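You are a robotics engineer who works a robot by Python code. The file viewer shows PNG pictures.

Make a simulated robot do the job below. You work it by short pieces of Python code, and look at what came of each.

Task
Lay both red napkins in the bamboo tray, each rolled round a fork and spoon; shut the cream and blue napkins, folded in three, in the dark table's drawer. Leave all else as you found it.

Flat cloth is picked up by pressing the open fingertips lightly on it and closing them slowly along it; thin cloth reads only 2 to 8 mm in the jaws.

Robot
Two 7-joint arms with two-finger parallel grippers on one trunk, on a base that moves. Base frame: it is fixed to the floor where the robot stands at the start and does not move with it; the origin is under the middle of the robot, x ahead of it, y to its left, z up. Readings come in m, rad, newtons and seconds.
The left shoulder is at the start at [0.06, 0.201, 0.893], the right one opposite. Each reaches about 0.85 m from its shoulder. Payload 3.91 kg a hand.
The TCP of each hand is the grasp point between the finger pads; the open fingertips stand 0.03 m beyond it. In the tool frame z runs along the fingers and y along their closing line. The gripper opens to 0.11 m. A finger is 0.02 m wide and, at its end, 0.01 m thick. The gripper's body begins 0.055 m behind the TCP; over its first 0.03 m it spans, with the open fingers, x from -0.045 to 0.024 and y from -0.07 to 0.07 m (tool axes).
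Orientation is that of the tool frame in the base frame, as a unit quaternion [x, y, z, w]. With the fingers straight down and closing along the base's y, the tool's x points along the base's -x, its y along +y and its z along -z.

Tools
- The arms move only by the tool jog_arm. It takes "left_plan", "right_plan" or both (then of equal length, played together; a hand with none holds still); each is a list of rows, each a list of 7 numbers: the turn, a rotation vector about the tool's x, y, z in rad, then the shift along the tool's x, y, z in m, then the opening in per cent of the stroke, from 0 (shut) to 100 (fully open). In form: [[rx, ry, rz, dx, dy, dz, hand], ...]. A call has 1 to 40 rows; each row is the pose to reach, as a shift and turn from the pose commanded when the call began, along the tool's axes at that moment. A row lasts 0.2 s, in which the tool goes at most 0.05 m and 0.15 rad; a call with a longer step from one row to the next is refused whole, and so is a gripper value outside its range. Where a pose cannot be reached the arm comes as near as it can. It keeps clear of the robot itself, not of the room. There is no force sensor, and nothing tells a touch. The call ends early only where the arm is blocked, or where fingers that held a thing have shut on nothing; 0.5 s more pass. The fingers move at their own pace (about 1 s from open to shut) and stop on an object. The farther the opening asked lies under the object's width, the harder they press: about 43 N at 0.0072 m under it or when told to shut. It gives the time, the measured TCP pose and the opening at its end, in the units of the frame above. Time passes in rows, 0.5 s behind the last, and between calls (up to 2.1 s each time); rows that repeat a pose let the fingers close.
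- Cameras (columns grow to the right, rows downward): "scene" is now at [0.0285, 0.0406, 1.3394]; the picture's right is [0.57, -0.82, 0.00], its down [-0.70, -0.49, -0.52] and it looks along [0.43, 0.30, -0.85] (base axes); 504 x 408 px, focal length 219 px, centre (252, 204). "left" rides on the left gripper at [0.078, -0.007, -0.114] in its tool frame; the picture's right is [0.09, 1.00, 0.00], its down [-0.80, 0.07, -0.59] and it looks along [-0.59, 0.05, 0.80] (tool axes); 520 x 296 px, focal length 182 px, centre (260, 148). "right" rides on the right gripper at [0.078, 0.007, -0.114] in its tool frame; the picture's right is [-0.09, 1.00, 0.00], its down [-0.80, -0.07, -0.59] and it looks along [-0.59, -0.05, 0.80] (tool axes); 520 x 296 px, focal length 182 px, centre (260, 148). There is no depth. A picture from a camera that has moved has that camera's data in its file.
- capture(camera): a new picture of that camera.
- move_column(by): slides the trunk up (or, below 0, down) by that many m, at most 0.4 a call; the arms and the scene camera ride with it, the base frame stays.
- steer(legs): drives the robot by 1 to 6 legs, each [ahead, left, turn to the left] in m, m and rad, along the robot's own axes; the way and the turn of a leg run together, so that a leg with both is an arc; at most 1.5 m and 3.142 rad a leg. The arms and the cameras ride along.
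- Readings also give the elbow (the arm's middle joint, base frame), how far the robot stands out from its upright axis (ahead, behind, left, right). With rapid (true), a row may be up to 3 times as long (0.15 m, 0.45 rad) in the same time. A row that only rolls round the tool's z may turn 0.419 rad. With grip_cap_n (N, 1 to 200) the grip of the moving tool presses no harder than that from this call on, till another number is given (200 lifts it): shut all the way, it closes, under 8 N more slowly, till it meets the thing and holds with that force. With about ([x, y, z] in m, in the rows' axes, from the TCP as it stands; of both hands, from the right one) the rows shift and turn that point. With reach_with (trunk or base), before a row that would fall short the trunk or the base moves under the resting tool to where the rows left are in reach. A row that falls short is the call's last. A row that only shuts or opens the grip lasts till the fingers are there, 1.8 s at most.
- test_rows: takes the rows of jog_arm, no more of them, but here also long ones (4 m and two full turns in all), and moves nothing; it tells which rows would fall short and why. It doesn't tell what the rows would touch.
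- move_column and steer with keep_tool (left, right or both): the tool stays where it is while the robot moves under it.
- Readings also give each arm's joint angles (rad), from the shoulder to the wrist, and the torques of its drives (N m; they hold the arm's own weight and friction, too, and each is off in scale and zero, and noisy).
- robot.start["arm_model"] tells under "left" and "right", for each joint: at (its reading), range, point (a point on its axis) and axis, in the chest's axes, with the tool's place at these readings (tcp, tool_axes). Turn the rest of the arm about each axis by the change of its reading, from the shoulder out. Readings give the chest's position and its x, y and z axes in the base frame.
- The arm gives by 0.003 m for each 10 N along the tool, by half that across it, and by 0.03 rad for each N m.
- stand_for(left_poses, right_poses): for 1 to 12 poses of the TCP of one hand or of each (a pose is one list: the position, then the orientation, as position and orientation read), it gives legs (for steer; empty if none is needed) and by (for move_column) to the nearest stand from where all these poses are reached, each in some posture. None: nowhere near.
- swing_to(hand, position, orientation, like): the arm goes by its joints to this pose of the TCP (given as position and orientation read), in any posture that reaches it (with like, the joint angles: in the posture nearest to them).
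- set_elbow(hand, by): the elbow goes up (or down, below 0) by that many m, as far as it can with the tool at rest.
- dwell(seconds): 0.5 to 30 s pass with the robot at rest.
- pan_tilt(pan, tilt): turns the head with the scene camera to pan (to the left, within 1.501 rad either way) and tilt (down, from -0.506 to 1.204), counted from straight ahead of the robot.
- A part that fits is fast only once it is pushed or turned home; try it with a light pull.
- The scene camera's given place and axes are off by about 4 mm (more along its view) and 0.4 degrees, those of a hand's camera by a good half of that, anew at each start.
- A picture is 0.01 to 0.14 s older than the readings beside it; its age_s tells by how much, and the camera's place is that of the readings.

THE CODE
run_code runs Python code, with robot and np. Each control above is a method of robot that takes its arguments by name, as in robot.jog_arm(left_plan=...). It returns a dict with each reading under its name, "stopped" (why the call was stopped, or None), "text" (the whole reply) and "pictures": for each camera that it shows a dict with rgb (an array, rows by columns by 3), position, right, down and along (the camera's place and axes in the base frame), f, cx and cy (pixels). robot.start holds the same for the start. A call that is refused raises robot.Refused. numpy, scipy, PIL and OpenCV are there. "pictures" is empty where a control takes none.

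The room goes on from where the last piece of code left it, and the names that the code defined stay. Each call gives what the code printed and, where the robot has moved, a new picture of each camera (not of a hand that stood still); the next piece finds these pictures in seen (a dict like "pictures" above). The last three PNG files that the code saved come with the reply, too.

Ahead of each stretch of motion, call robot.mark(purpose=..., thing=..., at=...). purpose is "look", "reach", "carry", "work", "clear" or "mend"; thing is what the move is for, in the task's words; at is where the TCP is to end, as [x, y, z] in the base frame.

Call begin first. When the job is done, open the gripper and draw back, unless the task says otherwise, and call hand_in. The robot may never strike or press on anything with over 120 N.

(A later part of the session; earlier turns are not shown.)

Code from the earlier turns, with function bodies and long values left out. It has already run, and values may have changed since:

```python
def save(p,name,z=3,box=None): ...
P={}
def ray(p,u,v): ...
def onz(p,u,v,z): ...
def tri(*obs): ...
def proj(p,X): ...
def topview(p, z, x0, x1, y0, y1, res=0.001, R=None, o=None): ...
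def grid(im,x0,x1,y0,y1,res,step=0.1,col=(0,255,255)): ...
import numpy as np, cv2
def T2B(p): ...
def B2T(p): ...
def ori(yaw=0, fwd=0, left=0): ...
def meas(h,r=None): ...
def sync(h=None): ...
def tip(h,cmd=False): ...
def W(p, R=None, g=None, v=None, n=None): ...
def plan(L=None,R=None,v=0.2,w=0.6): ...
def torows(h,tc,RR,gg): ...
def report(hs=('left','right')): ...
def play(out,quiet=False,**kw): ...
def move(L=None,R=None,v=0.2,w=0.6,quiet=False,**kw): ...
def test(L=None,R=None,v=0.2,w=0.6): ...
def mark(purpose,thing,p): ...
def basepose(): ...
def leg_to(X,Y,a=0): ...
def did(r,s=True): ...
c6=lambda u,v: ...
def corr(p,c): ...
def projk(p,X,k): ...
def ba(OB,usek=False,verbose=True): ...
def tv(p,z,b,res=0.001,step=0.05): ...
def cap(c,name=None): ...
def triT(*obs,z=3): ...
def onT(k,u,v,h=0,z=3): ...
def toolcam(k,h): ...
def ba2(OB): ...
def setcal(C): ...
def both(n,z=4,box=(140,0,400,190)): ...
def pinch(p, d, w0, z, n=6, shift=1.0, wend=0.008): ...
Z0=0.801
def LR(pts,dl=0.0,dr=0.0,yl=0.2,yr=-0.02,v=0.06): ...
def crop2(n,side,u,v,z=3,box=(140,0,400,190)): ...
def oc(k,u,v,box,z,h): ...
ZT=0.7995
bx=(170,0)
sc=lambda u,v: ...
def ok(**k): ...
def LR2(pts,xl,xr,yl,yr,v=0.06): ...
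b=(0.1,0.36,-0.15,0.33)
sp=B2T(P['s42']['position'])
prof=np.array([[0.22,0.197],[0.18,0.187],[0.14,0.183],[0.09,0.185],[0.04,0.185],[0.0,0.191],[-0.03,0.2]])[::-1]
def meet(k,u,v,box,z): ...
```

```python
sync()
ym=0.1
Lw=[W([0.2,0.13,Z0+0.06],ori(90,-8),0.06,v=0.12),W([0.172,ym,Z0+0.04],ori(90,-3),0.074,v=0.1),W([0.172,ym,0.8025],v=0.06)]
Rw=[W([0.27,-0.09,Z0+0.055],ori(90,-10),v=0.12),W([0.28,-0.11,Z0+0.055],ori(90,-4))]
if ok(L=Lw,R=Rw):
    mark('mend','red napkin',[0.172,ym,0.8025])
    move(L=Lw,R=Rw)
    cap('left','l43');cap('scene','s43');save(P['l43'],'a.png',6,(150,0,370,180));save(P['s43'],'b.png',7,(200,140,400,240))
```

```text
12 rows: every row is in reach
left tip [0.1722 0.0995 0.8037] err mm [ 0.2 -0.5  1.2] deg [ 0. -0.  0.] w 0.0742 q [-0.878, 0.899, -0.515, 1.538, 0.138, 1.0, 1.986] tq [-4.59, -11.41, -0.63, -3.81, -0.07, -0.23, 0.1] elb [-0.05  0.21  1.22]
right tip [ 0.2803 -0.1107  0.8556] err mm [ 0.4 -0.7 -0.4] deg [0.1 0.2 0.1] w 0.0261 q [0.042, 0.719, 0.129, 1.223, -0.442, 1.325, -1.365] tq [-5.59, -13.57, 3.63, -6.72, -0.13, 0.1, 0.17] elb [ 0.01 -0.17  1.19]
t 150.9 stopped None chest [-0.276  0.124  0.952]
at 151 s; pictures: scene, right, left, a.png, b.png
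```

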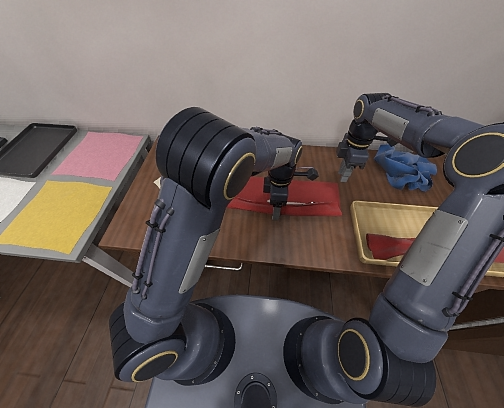

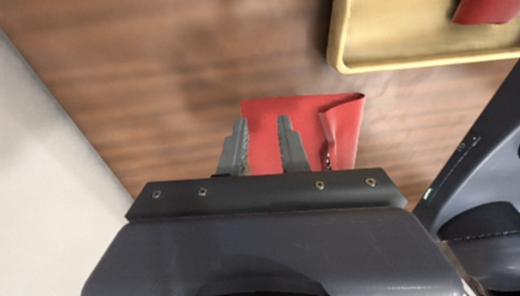

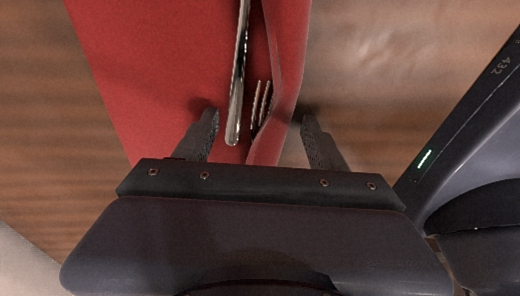

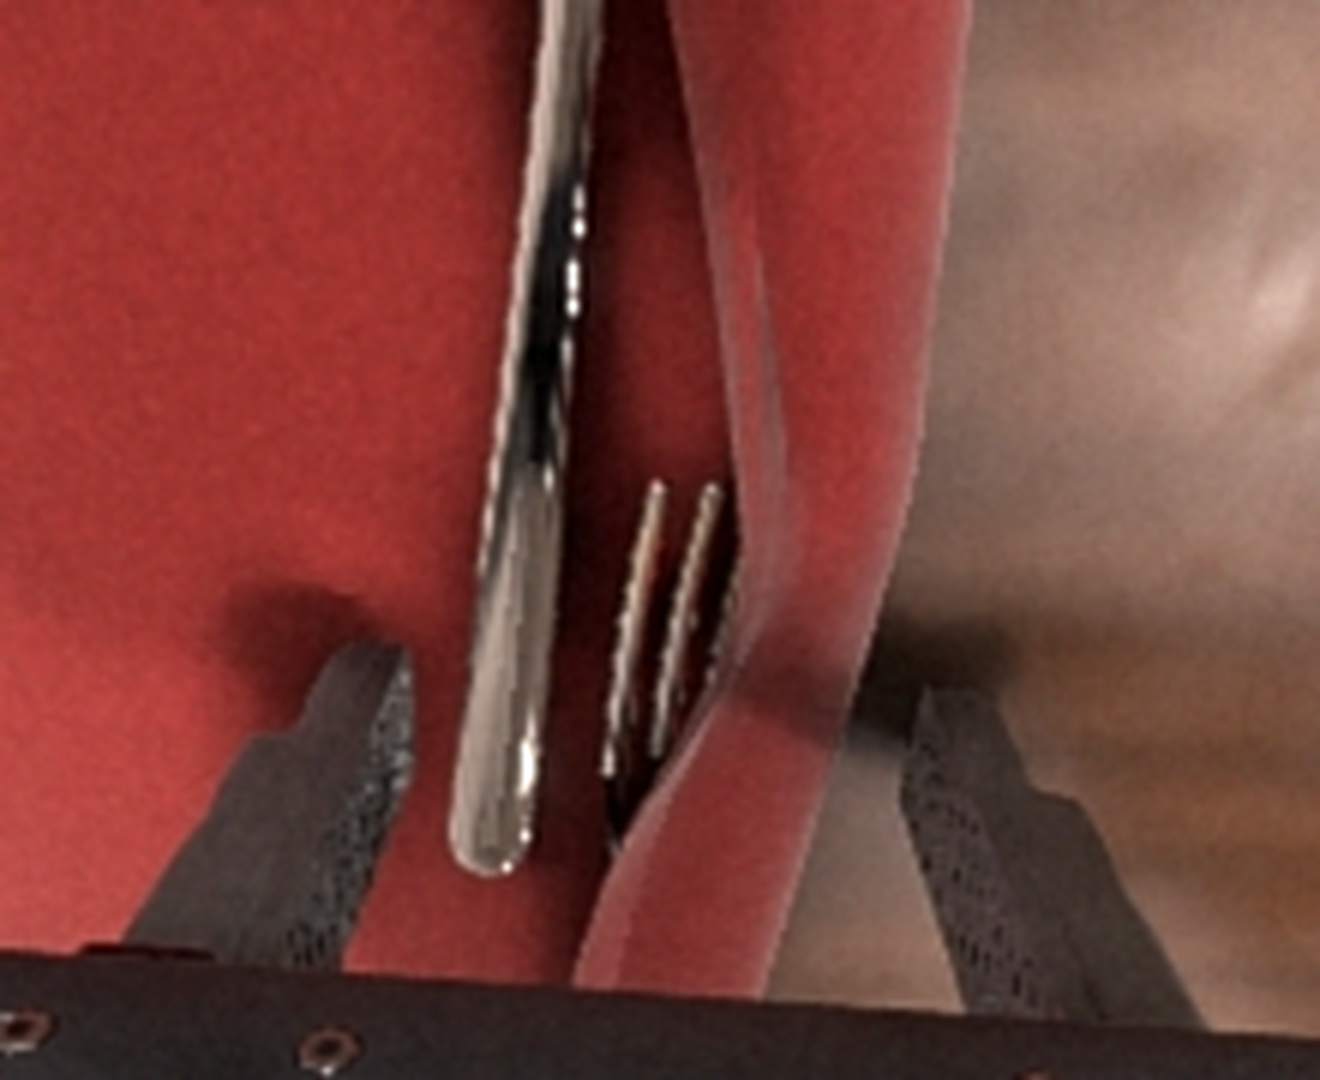

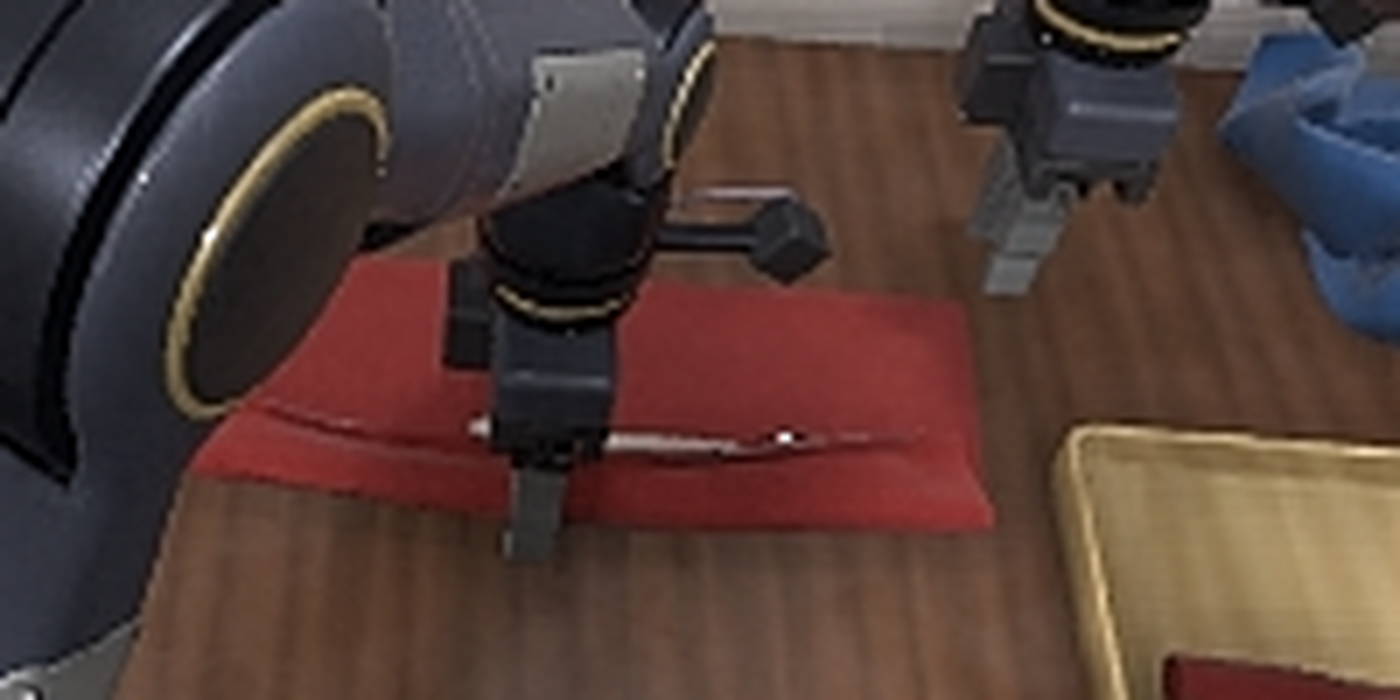

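```python
ws=[]
for w in np.linspace(0.074,0.048,6)[1:]:
    ws.append(W([0.209-w/2,ym,0.8015-(0.074-w)*0.026],g=w))
move(L=ws+[W(None)])
cap('left','l44');cap('scene','s44');save(P['l44'],'a.png',6,(150,0,370,180));save(P['s44'],'b.png',7,(200,140,400,240))
```

```text
left tip [0.1859 0.0987 0.8028] err mm [ 0.8 -1.2  2. ] deg [-0.2 -0.2 -0.1] w 0.0457 q [-0.853, 0.922, -0.511, 1.489, 0.14, 1.018, 1.972] tq [-4.31, -10.79, -0.2, -3.5, 0.05, 0.02, 0.03] elb [-0.04  0.21  1.21]
t 153.1 stopped None chest [-0.275  0.124  0.952]
at 153 s; pictures: scene, left, a.png, b.png
```

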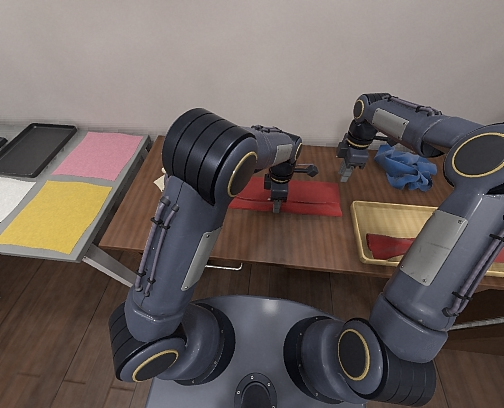

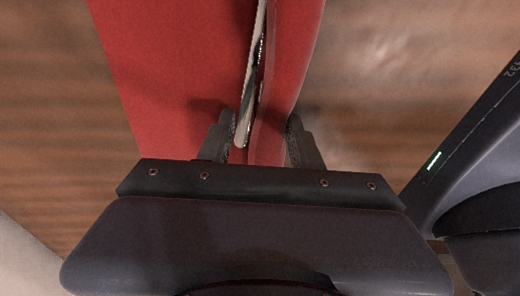

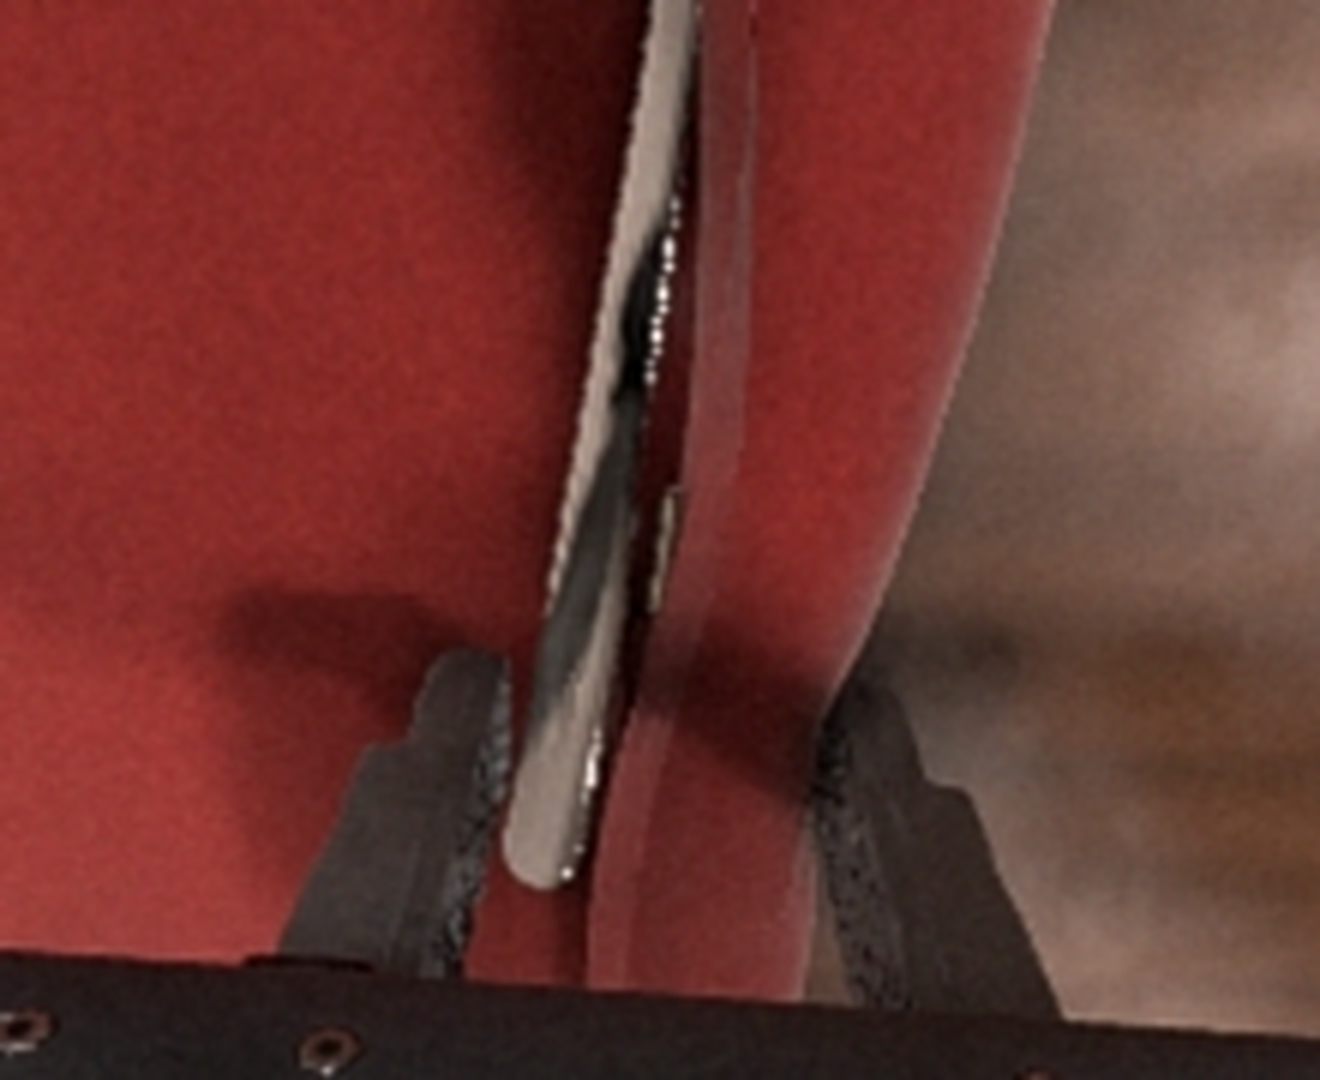

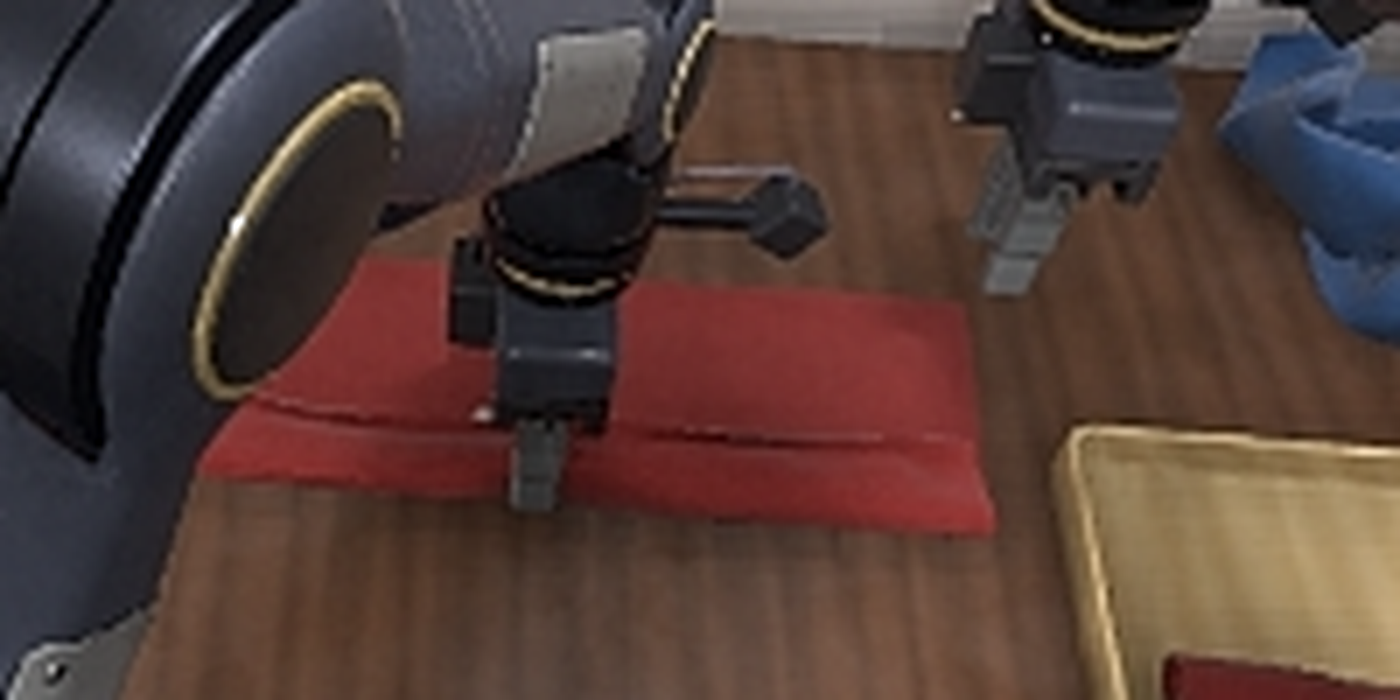

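```python
mark('work','red napkin',[0.226,ym,Z0+0.015])
move(L=[W([0.187,ym,Z0+0.012],ori(90,-3),v=0.04),W([0.196,ym,Z0+0.018],ori(90,0),v=0.04),W([0.228,ym,Z0+0.014],v=0.05),W([0.25,0.13,Z0+0.035],g=0.036,v=0.1),W([0.286,0.205,Z0+0.035],ori(90,-2),0.026,v=0.12)],
     R=[W(None),W(None),W(None),W([0.283,-0.09,Z0+0.05]),W([0.286,-0.03,Z0+0.035],ori(90,-2),0.026)])
both('45',3,(130,0,390,180));save(P['s45'],'b.png',7,(200,140,400,240))
```

```text
left tip [0.2857 0.2053 0.8356] err mm [-0.3  0.3 -0.4] deg [-0.2 -0.  -0.1] w 0.0259 q [-0.579, 0.927, -0.543, 1.201, 0.099, 1.203, 1.742] tq [-6.05, -14.92, -0.17, -5.0, 0.05, -0.14, 0.02] elb [0.01 0.26 1.19]
right tip [ 0.2855 -0.0302  0.8355] err mm [-0.5 -0.4 -0.5] deg [ 0.3 -0.1  0.2] w 0.0261 q [-0.086, 0.785, 0.138, 1.267, -0.457, 1.232, -1.196] tq [-5.36, -14.17, 3.57, -6.55, -0.12, 0.05, 0.14] elb [ 0.02 -0.14  1.18]
t 156.7 stopped None chest [-0.275  0.124  0.952]
at 157 s; pictures: scene, right, left, a.png, b.png
```

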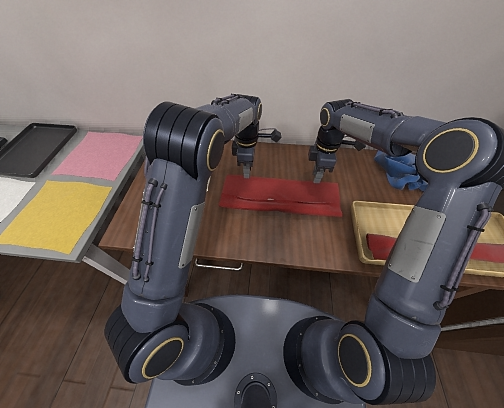

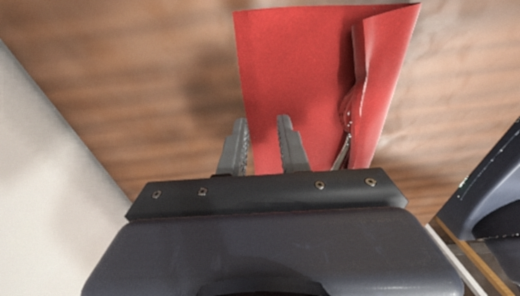

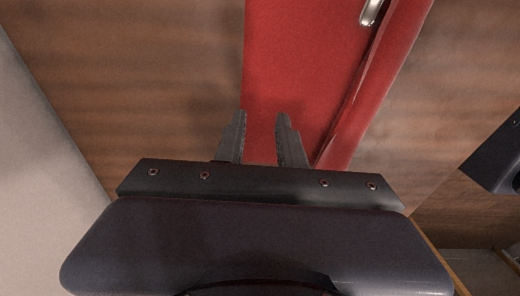

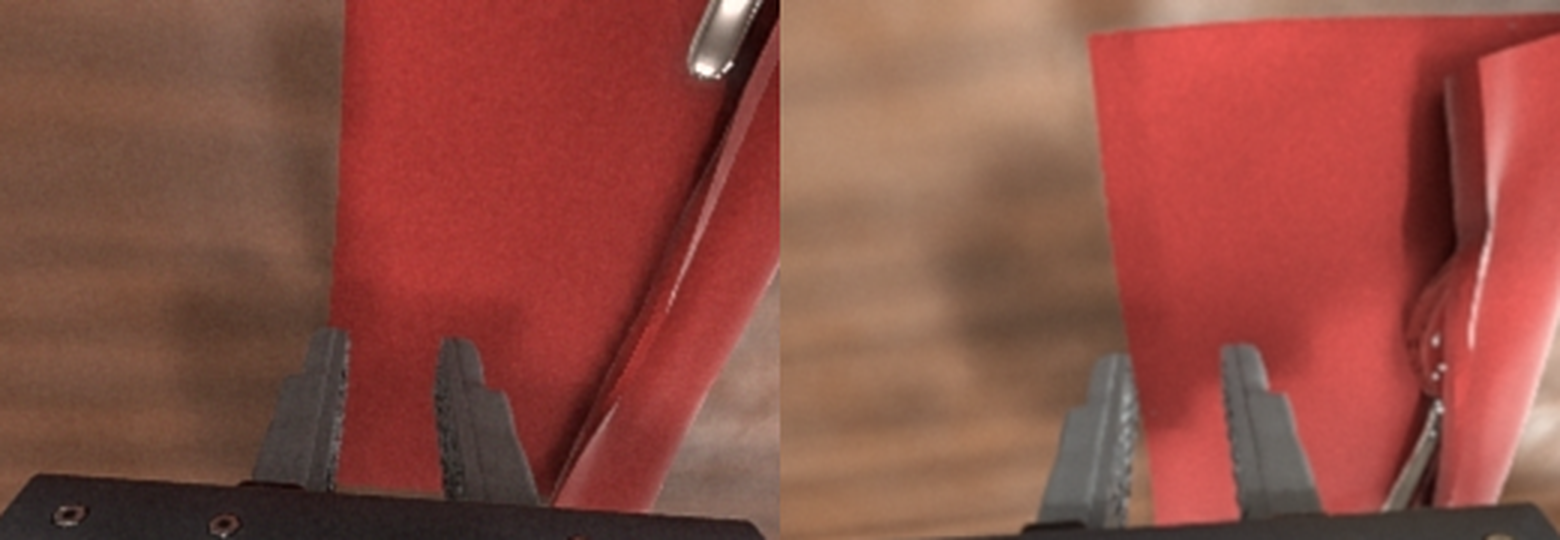

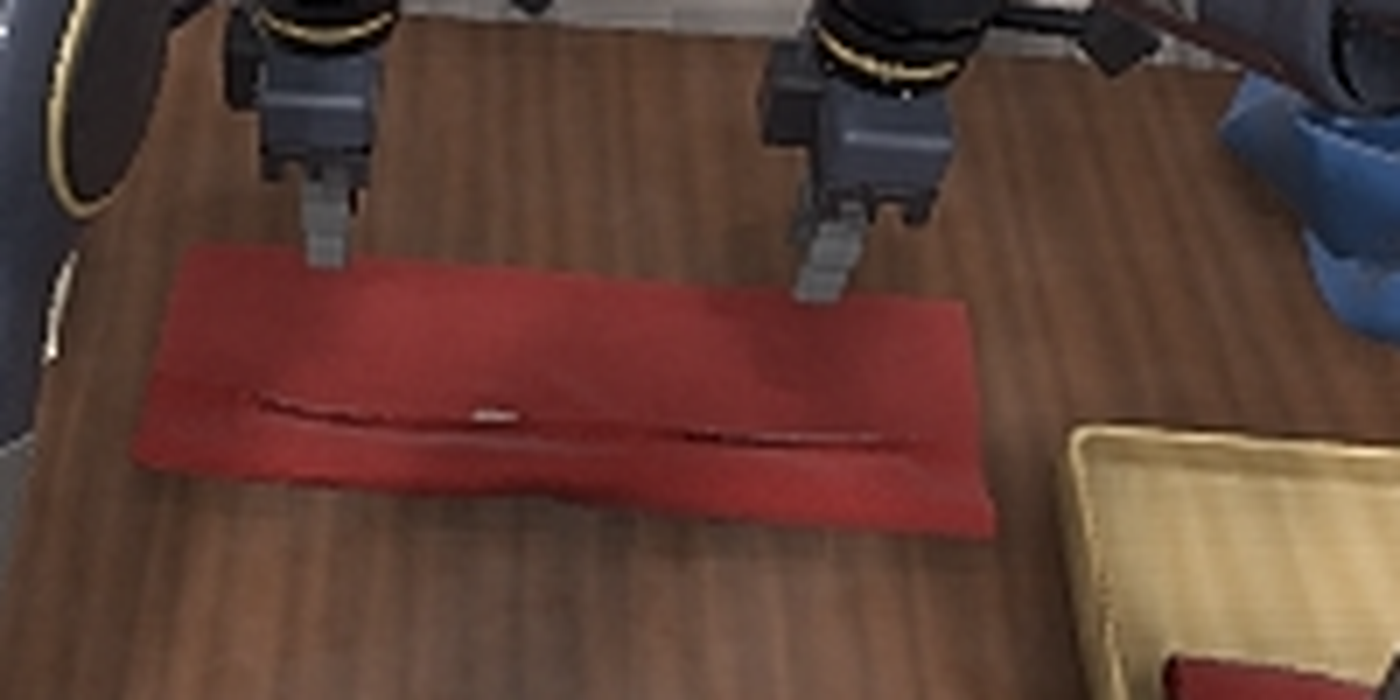

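```python
b2=(130,0)
eL=[oc('l45',u,v,b2,3,0.001) for u,v in((346,5),(339,200),(331,320))];eR=[oc('r45',u-780,v,b2,3,0.001) for u,v in((1089,35),(1108,210),(1128,345),(1154,520))]
print(eL,eR)
print('upper R',[onT('r41',u,v,0.002,1) for u,v in((72,60),(90,95))],'lower',[onT('r41',u,v,0.001,1) for u,v in((38,63),(100,150))])
print('upper L',[onT('l41',u,v,0.002,1) for u,v in((52,20),(85,90))],'lower',[onT('l41',u,v,0.001,1) for u,v in((32,2),(80,100))])
print('front R',oc('r45',1410-780,330,b2,3,0.012),'handle',oc('l45',708,78,b2,3,0.004),'flap edge L',oc('l45',610,400,b2,3,0.012))
sync();w0=0.029
xl=np.interp(0.205,[e[1] for e in eL],[e[0] for e in eL])+0.002-w0/2;xr=np.interp(-0.03,[e[1] for e in eR],[e[0] for e in eR])+0.002-w0/2;print(xl,xr)
zc=0.7993
mark('work','red napkin',[xl-0.01,0.205,zc])
move(L=[W([xl,0.205,0.815],ori(90,-1.8),w0,v=0.08),W([xl,0.205,zc],v=0.04)]+pinch([xl,0.205,0],[-1,0,0],w0,zc,5),R=[W([xr,-0.03,0.815],ori(90,-1.8),w0,v=0.08),W([xr,-0.03,zc],v=0.04)]+pinch([xr,-0.03,0],[-1,0,0],w0,zc,5))
both('46',4,(170,0,350,180));save(P['s46'],'b.png',7,(200,140,400,240))
```

```text
[array([0.3036, 0.1224, 0.8005]), array([0.3041, 0.1692, 0.8005]), array([0.3058, 0.2087, 0.8005])] [array([ 0.3002, -0.1143,  0.8005]), array([ 0.3019, -0.0713,  0.8005]), array([ 0.3018, -0.0256,  0.8005]), array([0.3015, 0.0615, 0.8005])]
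upper R [array([ 0.2874, -0.1125,  0.8015]), array([ 0.2892, -0.0963,  0.8015])] lower [array([ 0.2986, -0.1134,  0.8005]), array([ 0.3001, -0.0669,  0.8005])]
upper L [array([0.2984, 0.1459, 0.8015]), array([0.299 , 0.174 , 0.8015])] lower [array([0.3015, 0.1405, 0.8005]), array([0.3026, 0.1786, 0.8005])]
front R [ 0.2061 -0.0266  0.8115] handle [0.2046 0.1298 0.8035] flap edge L [0.2025 0.2282 0.8115]
0.2931407594936709 0.28930962800875276
left tip [0.2835 0.2048 0.8011] err mm [ 0.8 -0.1  1.8] deg [-0.2 -0.1  0. ] w 0.0022 q [-0.565, 0.963, -0.532, 1.253, 0.11, 1.107, 1.737] tq [-5.48, -12.77, -0.46, -3.49, -0.1, 0.12, 0.07] elb [0.02 0.25 1.18]
right tip [ 0.2796 -0.03    0.8011] err mm [0.8 0.2 1.8] deg [-0.4 -0.1  0.2] w 0.0022 q [-0.075, 0.815, 0.12, 1.332, -0.482, 1.138, -1.171] tq [-4.87, -12.01, 2.71, -4.81, -0.12, 0.38, 0.18] elb [ 0.03 -0.14  1.18]
t 159.7 stopped None chest [-0.275  0.124  0.952]
at 160 s; pictures: scene, right, left, a.png, b.png
```

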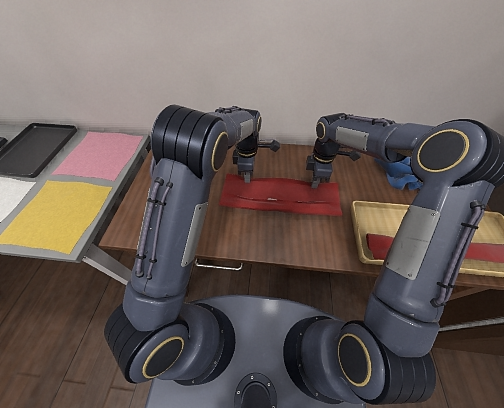

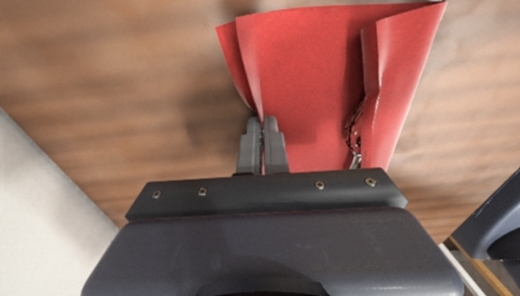

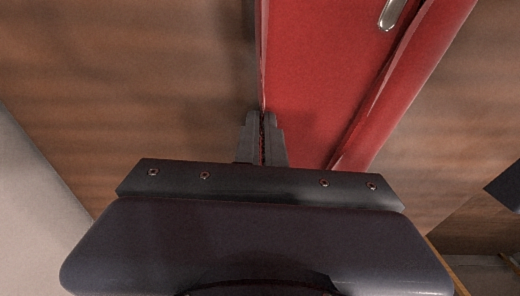

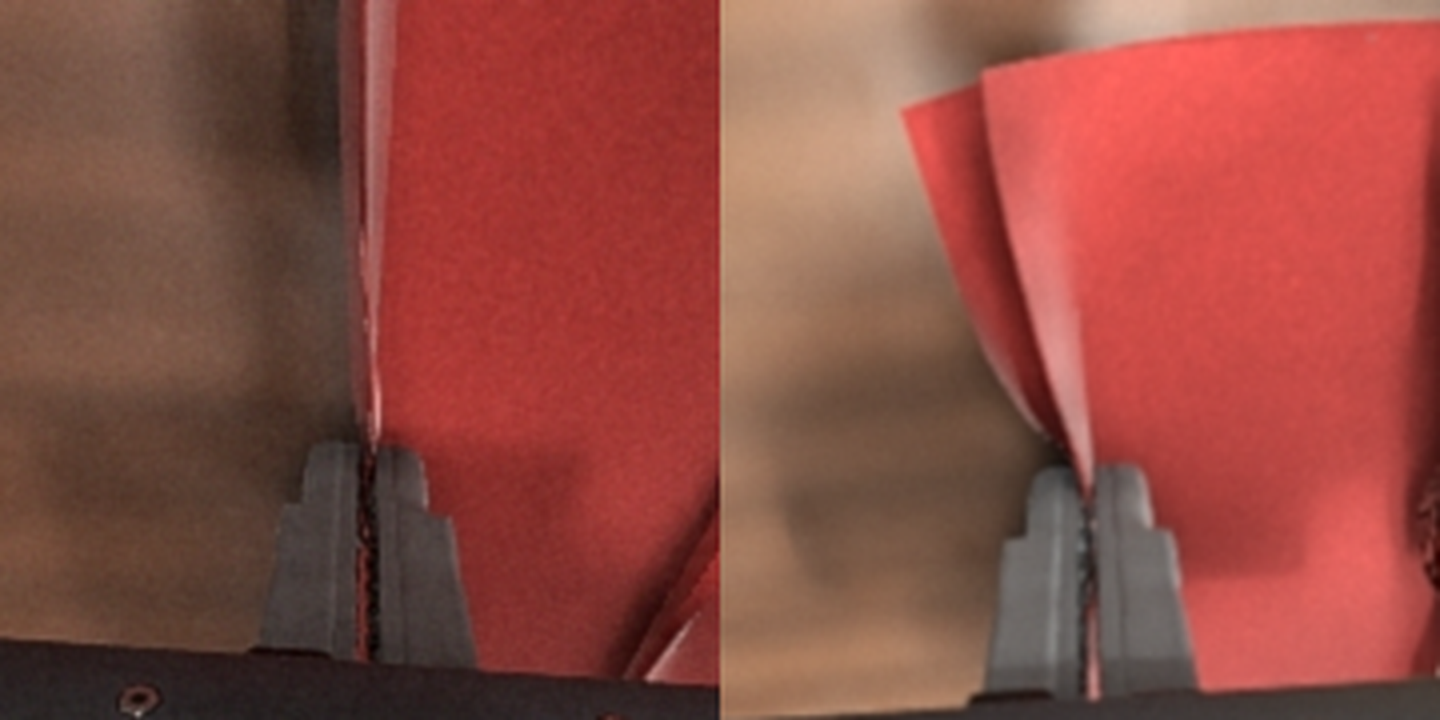

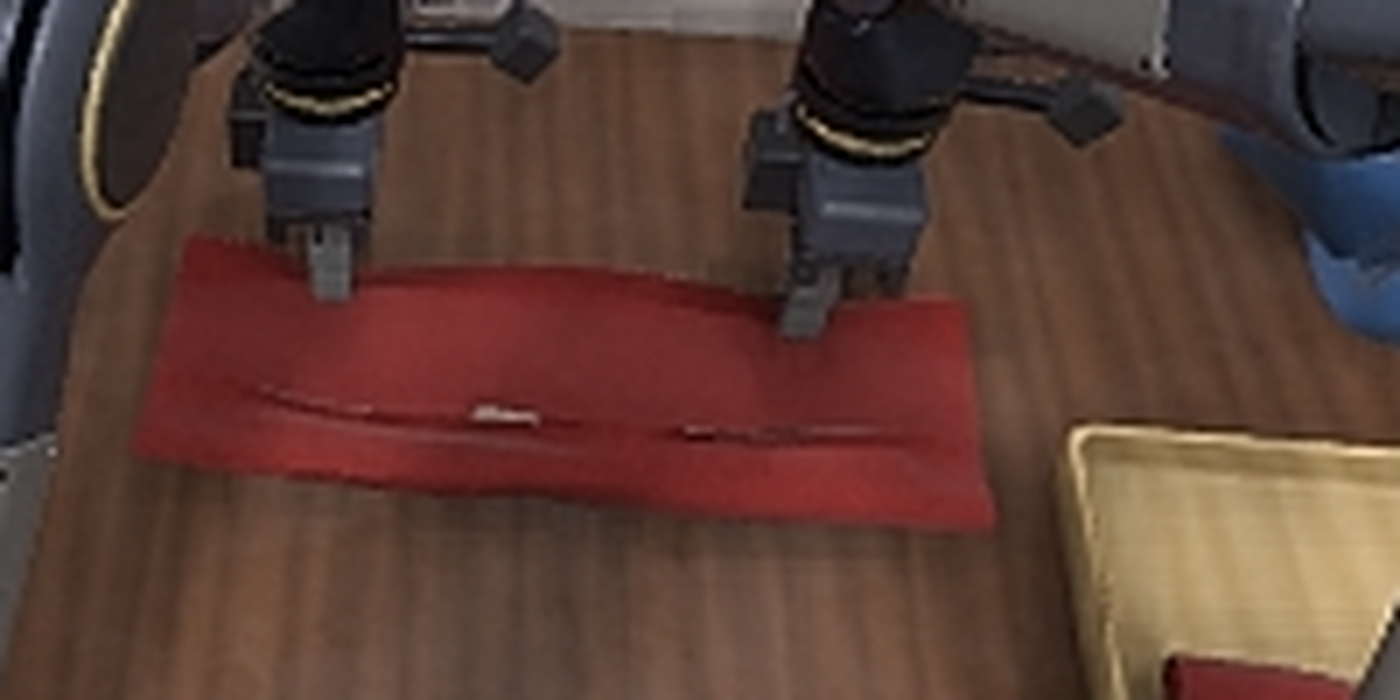

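```python
dx=0.083
Lw=[W([x+dx,0.205,Z0+z],ori(90,f),v=0.08) for x,z,f in((0.192,.026,4),(0.16,.06,14),(0.12,.068,24),(0.09,.056,31),(0.072,.042,34),(0.06,.024,36),(0.061,.0125,36))]
Rw=[W([x+dx,-0.0305,Z0+z],ori(90,f),v=0.08) for x,z,f in((0.187,.024,4),(0.157,.056,14),(0.12,.064,24),(0.092,.053,31),(0.075,.041,34),(0.062,.024,36),(0.063,.0125,36))]
if ok(L=Lw,R=Rw):
    mark('work','red napkin',[0.144,0.205,Z0+0.0125])
    move(L=Lw,R=Rw)
    both('47',4,(170,0,350,180));save(P['s47'],'b.png',7,(200,140,400,240))
```

```text
16 rows: every row is in reach
left tip [0.1437 0.204  0.8134] err mm [-0.2 -1.1 -0.1] deg [0.1 0.1 0.2] w 0.0022 q [-1.375, 0.757, -1.007, 2.327, -0.141, -0.033, 2.244] tq [-3.06, -6.41, -1.95, -2.73, -0.09, -0.58, 0.03] elb [-0.17  0.2   1.26]
right tip [ 0.1461 -0.0306  0.8141] err mm [ 0.1 -0.1  0.6] deg [-0.1  0.1  0.1] w 0.0022 q [-0.41, 0.332, -0.155, 2.405, -1.929, 0.422, 0.435] tq [-3.07, -6.31, 2.2, -4.56, -0.32, 0.49, 0.12] elb [-0.12 -0.14  1.27]
t 163.4 stopped None chest [-0.276  0.124  0.952]
at 163 s; pictures: scene, right, left, a.png, b.png
```

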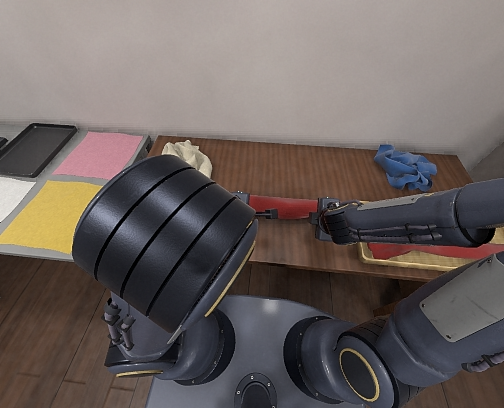

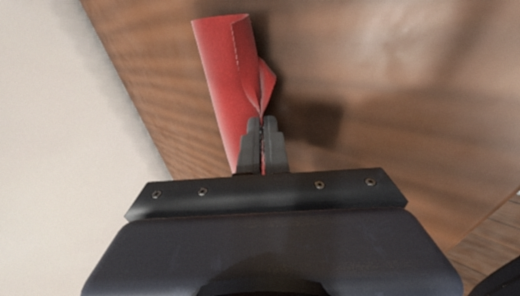

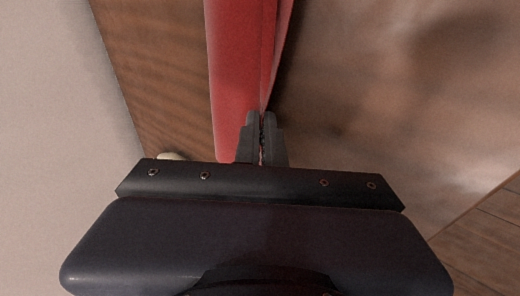

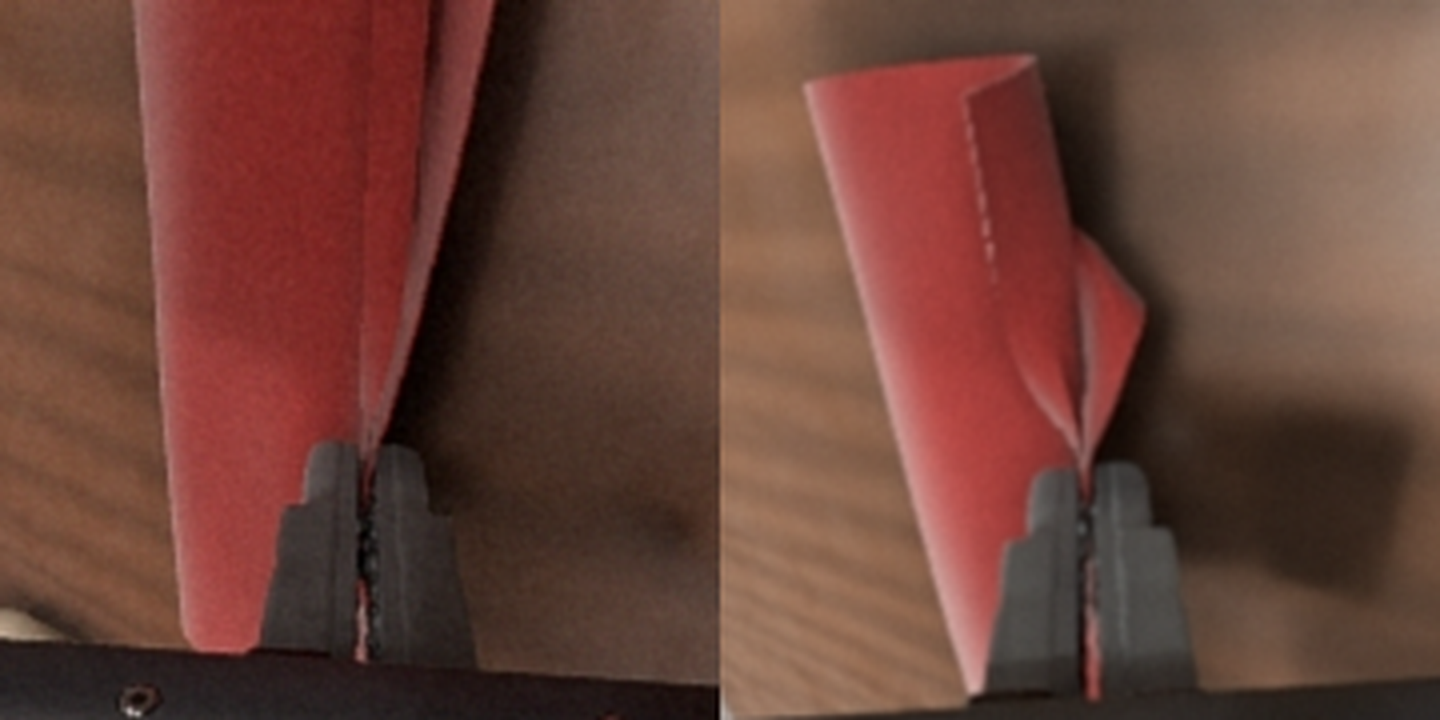

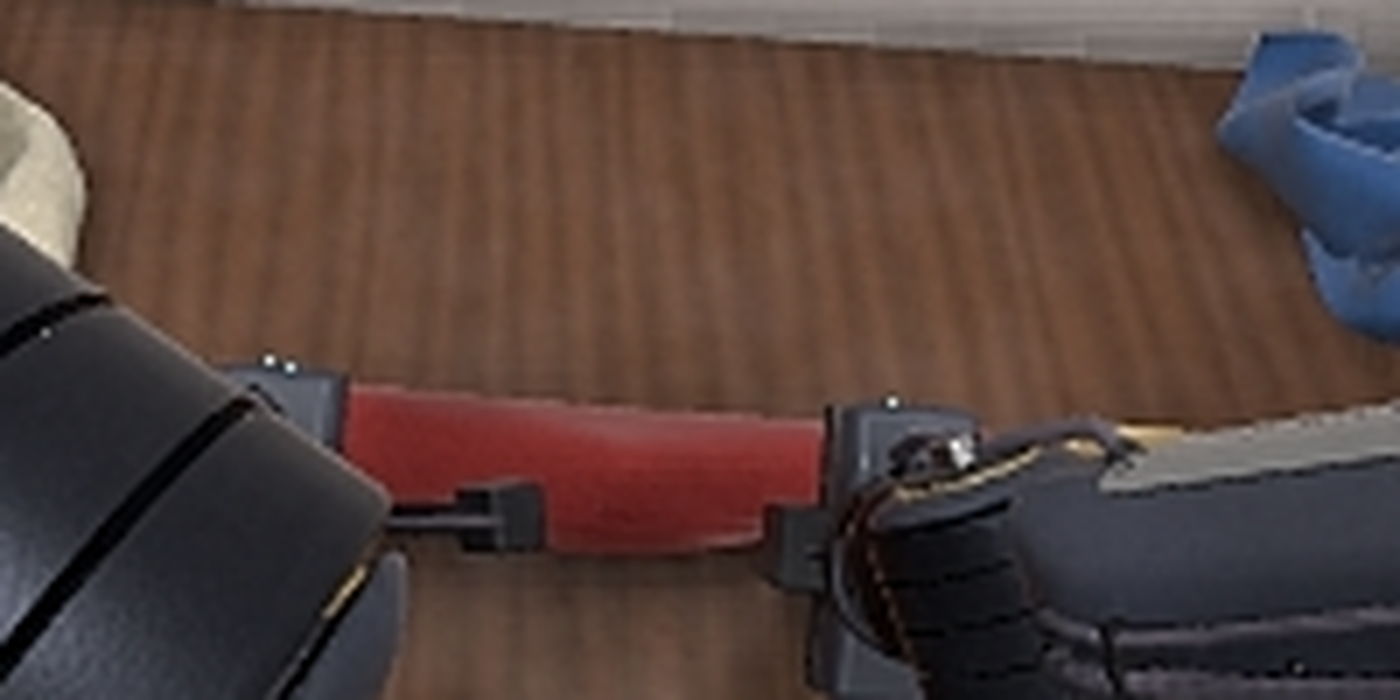

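```python
Lw=[W(None,g=0.014,n=2),W([0.122,0.205,Z0+0.018],ori(90,24),0.02,v=0.06),W([0.13,0.21,Z0+0.055],ori(90,8),0.05,v=0.12),W([0.172,0.222,Z0+0.06],ori(90,0),0.078,v=0.12)]
Rw=[W(None,g=0.014,n=2),W([0.122,-0.0305,Z0+0.018],ori(90,24),0.02,v=0.06),W([0.13,-0.03,Z0+0.055],ori(90,8),0.05,v=0.12),W([0.172,-0.027,Z0+0.06],ori(90,0),0.078,v=0.12)]
mark('clear','red napkin',[0.172,0.222,Z0+0.06])
move(L=Lw,R=Rw)
both('48',4,(170,0,350,180));save(P['s48'],'b.png',7,(200,140,400,240))
```

```text
left tip [0.1719 0.2211 0.861 ] err mm [-0.  -0.8 -0. ] deg [-0.1  0.1  0.2] w 0.0778 q [-0.848, 0.62, -0.675, 1.709, 0.038, 1.016, 1.806] tq [-4.15, -8.28, 0.02, -5.0, 0.01, -0.2, 0.04] elb [-0.09  0.28  1.26]
right tip [ 0.172  -0.0268  0.8614] err mm [0.2 0.3 0.4] deg [-0.2  0.3  0. ] w 0.0778 q [-0.206, 0.457, 0.052, 1.747, -0.417, 1.073, -1.089] tq [-4.02, -9.16, 2.92, -6.49, -0.24, 0.02, 0.22] elb [-0.07 -0.15  1.25]
t 166.7 stopped None chest [-0.276  0.124  0.952]
at 167 s; pictures: scene, right, left, a.png, b.png
```

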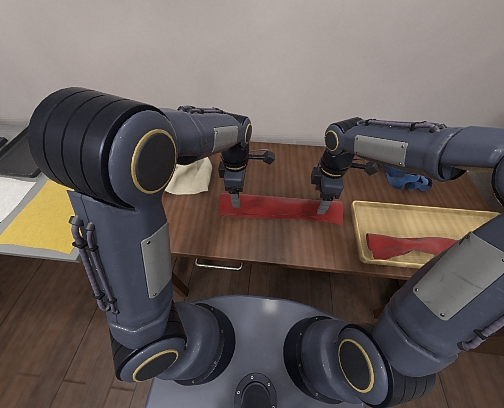

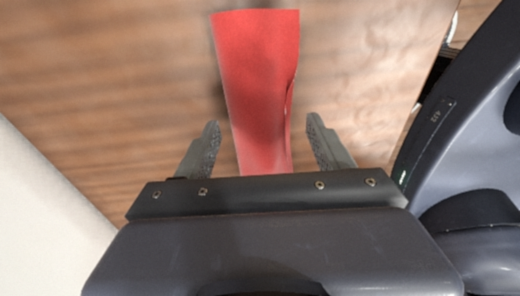

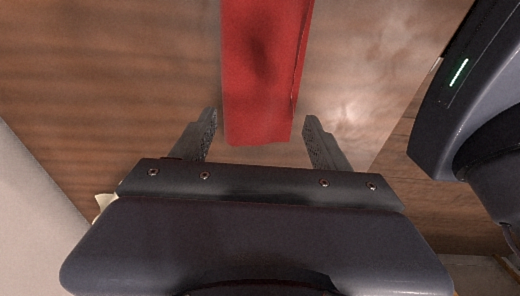

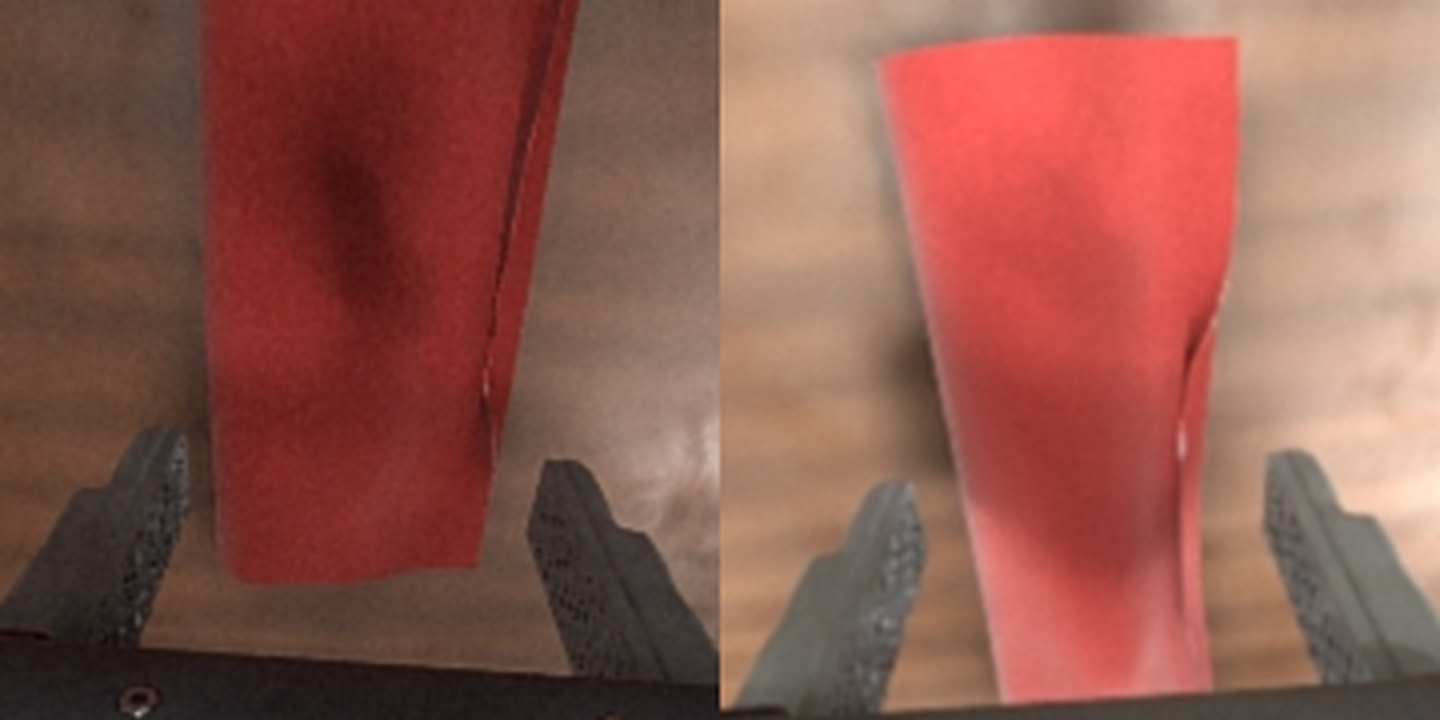

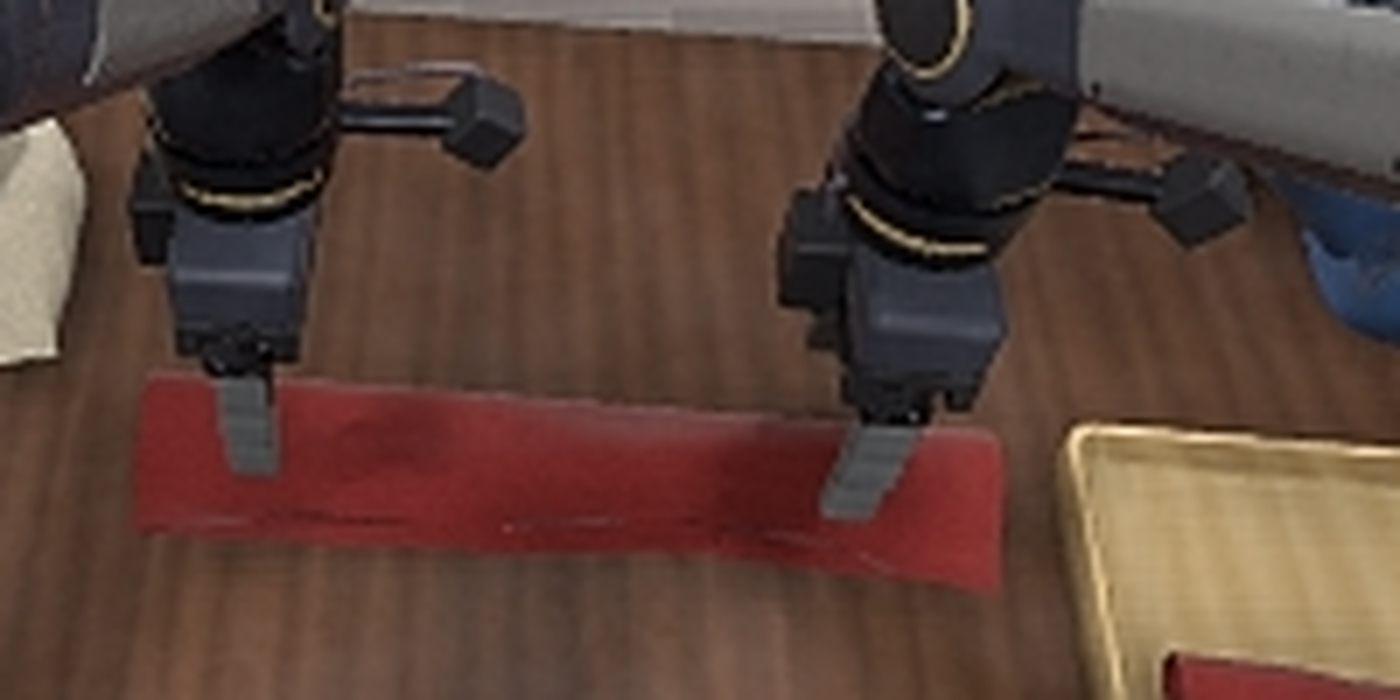

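```python
print('L front',[oc('l48',u,v,bx,4,0.012) for u,v in((200,5),(207,300),(225,570))],'tail',[oc('l48',u,v,bx,4,0.002) for u,v in((578,5),(522,330),(478,567))])
print('R front',[oc('r48',u-720,v,bx,4,0.012) for u,v in((878,62),(940,380),(1000,690))],'tail',[oc('r48',u-720,v,bx,4,0.002) for u,v in((1238,38),(1210,380),(1212,685))])
sync()
mark('reach','red napkin',[0.18,0.216,ZT+0.004])
move(L=[W([0.179,0.216,ZT+0.03],v=0.1),W([0.179,0.216,ZT+0.004],v=0.08),W(None,g=0.0)],R=[W([0.181,-0.027,ZT+0.03],v=0.1),W([0.181,-0.027,ZT+0.0045],v=0.08),W(None,g=0.0)],grip_cap_n=12)
both('49',4,(170,0,350,180));save(P['s49'],'b.png',7,(200,140,400,240))
```

```text
L front [array([0.2134, 0.1394, 0.8115]), array([0.2142, 0.1984, 0.8115]), array([0.2115, 0.2827, 0.8115])] tail [array([0.133 , 0.132 , 0.8015]), array([0.1299, 0.2016, 0.8015]), array([0.1274, 0.281 , 0.8015])]
R front [array([ 0.2098, -0.111 ,  0.8115]), array([ 0.2106, -0.0409,  0.8115]), array([0.2121, 0.0749, 0.8115])] tail [array([ 0.131 , -0.1083,  0.8015]), array([ 0.136 , -0.0305,  0.8015]), array([0.1333, 0.0893, 0.8015])]
left tip [0.1789 0.2162 0.8044] err mm [-0.1  0.   0.9] deg [ 0.3  0.  -0.1] w 0.0157 q [-0.777, 0.737, -0.63, 1.738, 0.086, 0.871, 1.775] tq [-3.58, -9.93, -0.68, -3.85, -0.13, -0.01, 0.04] elb [-0.06  0.26  1.24]
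right tip [ 0.1813 -0.027   0.8042] err mm [ 0.3 -0.   0.2] deg [ 0.1 -0.1  0. ] w 0.0419 q [-0.195, 0.572, -0.002, 1.777, -0.443, 0.915, -1.082] tq [-4.16, -10.75, 2.52, -5.88, -0.27, 0.18, 0.19] elb [-0.04 -0.14  1.23]
t 172.7 stopped None chest [-0.276  0.124  0.952]
at 173 s; pictures: scene, right, left, a.png, b.png
```

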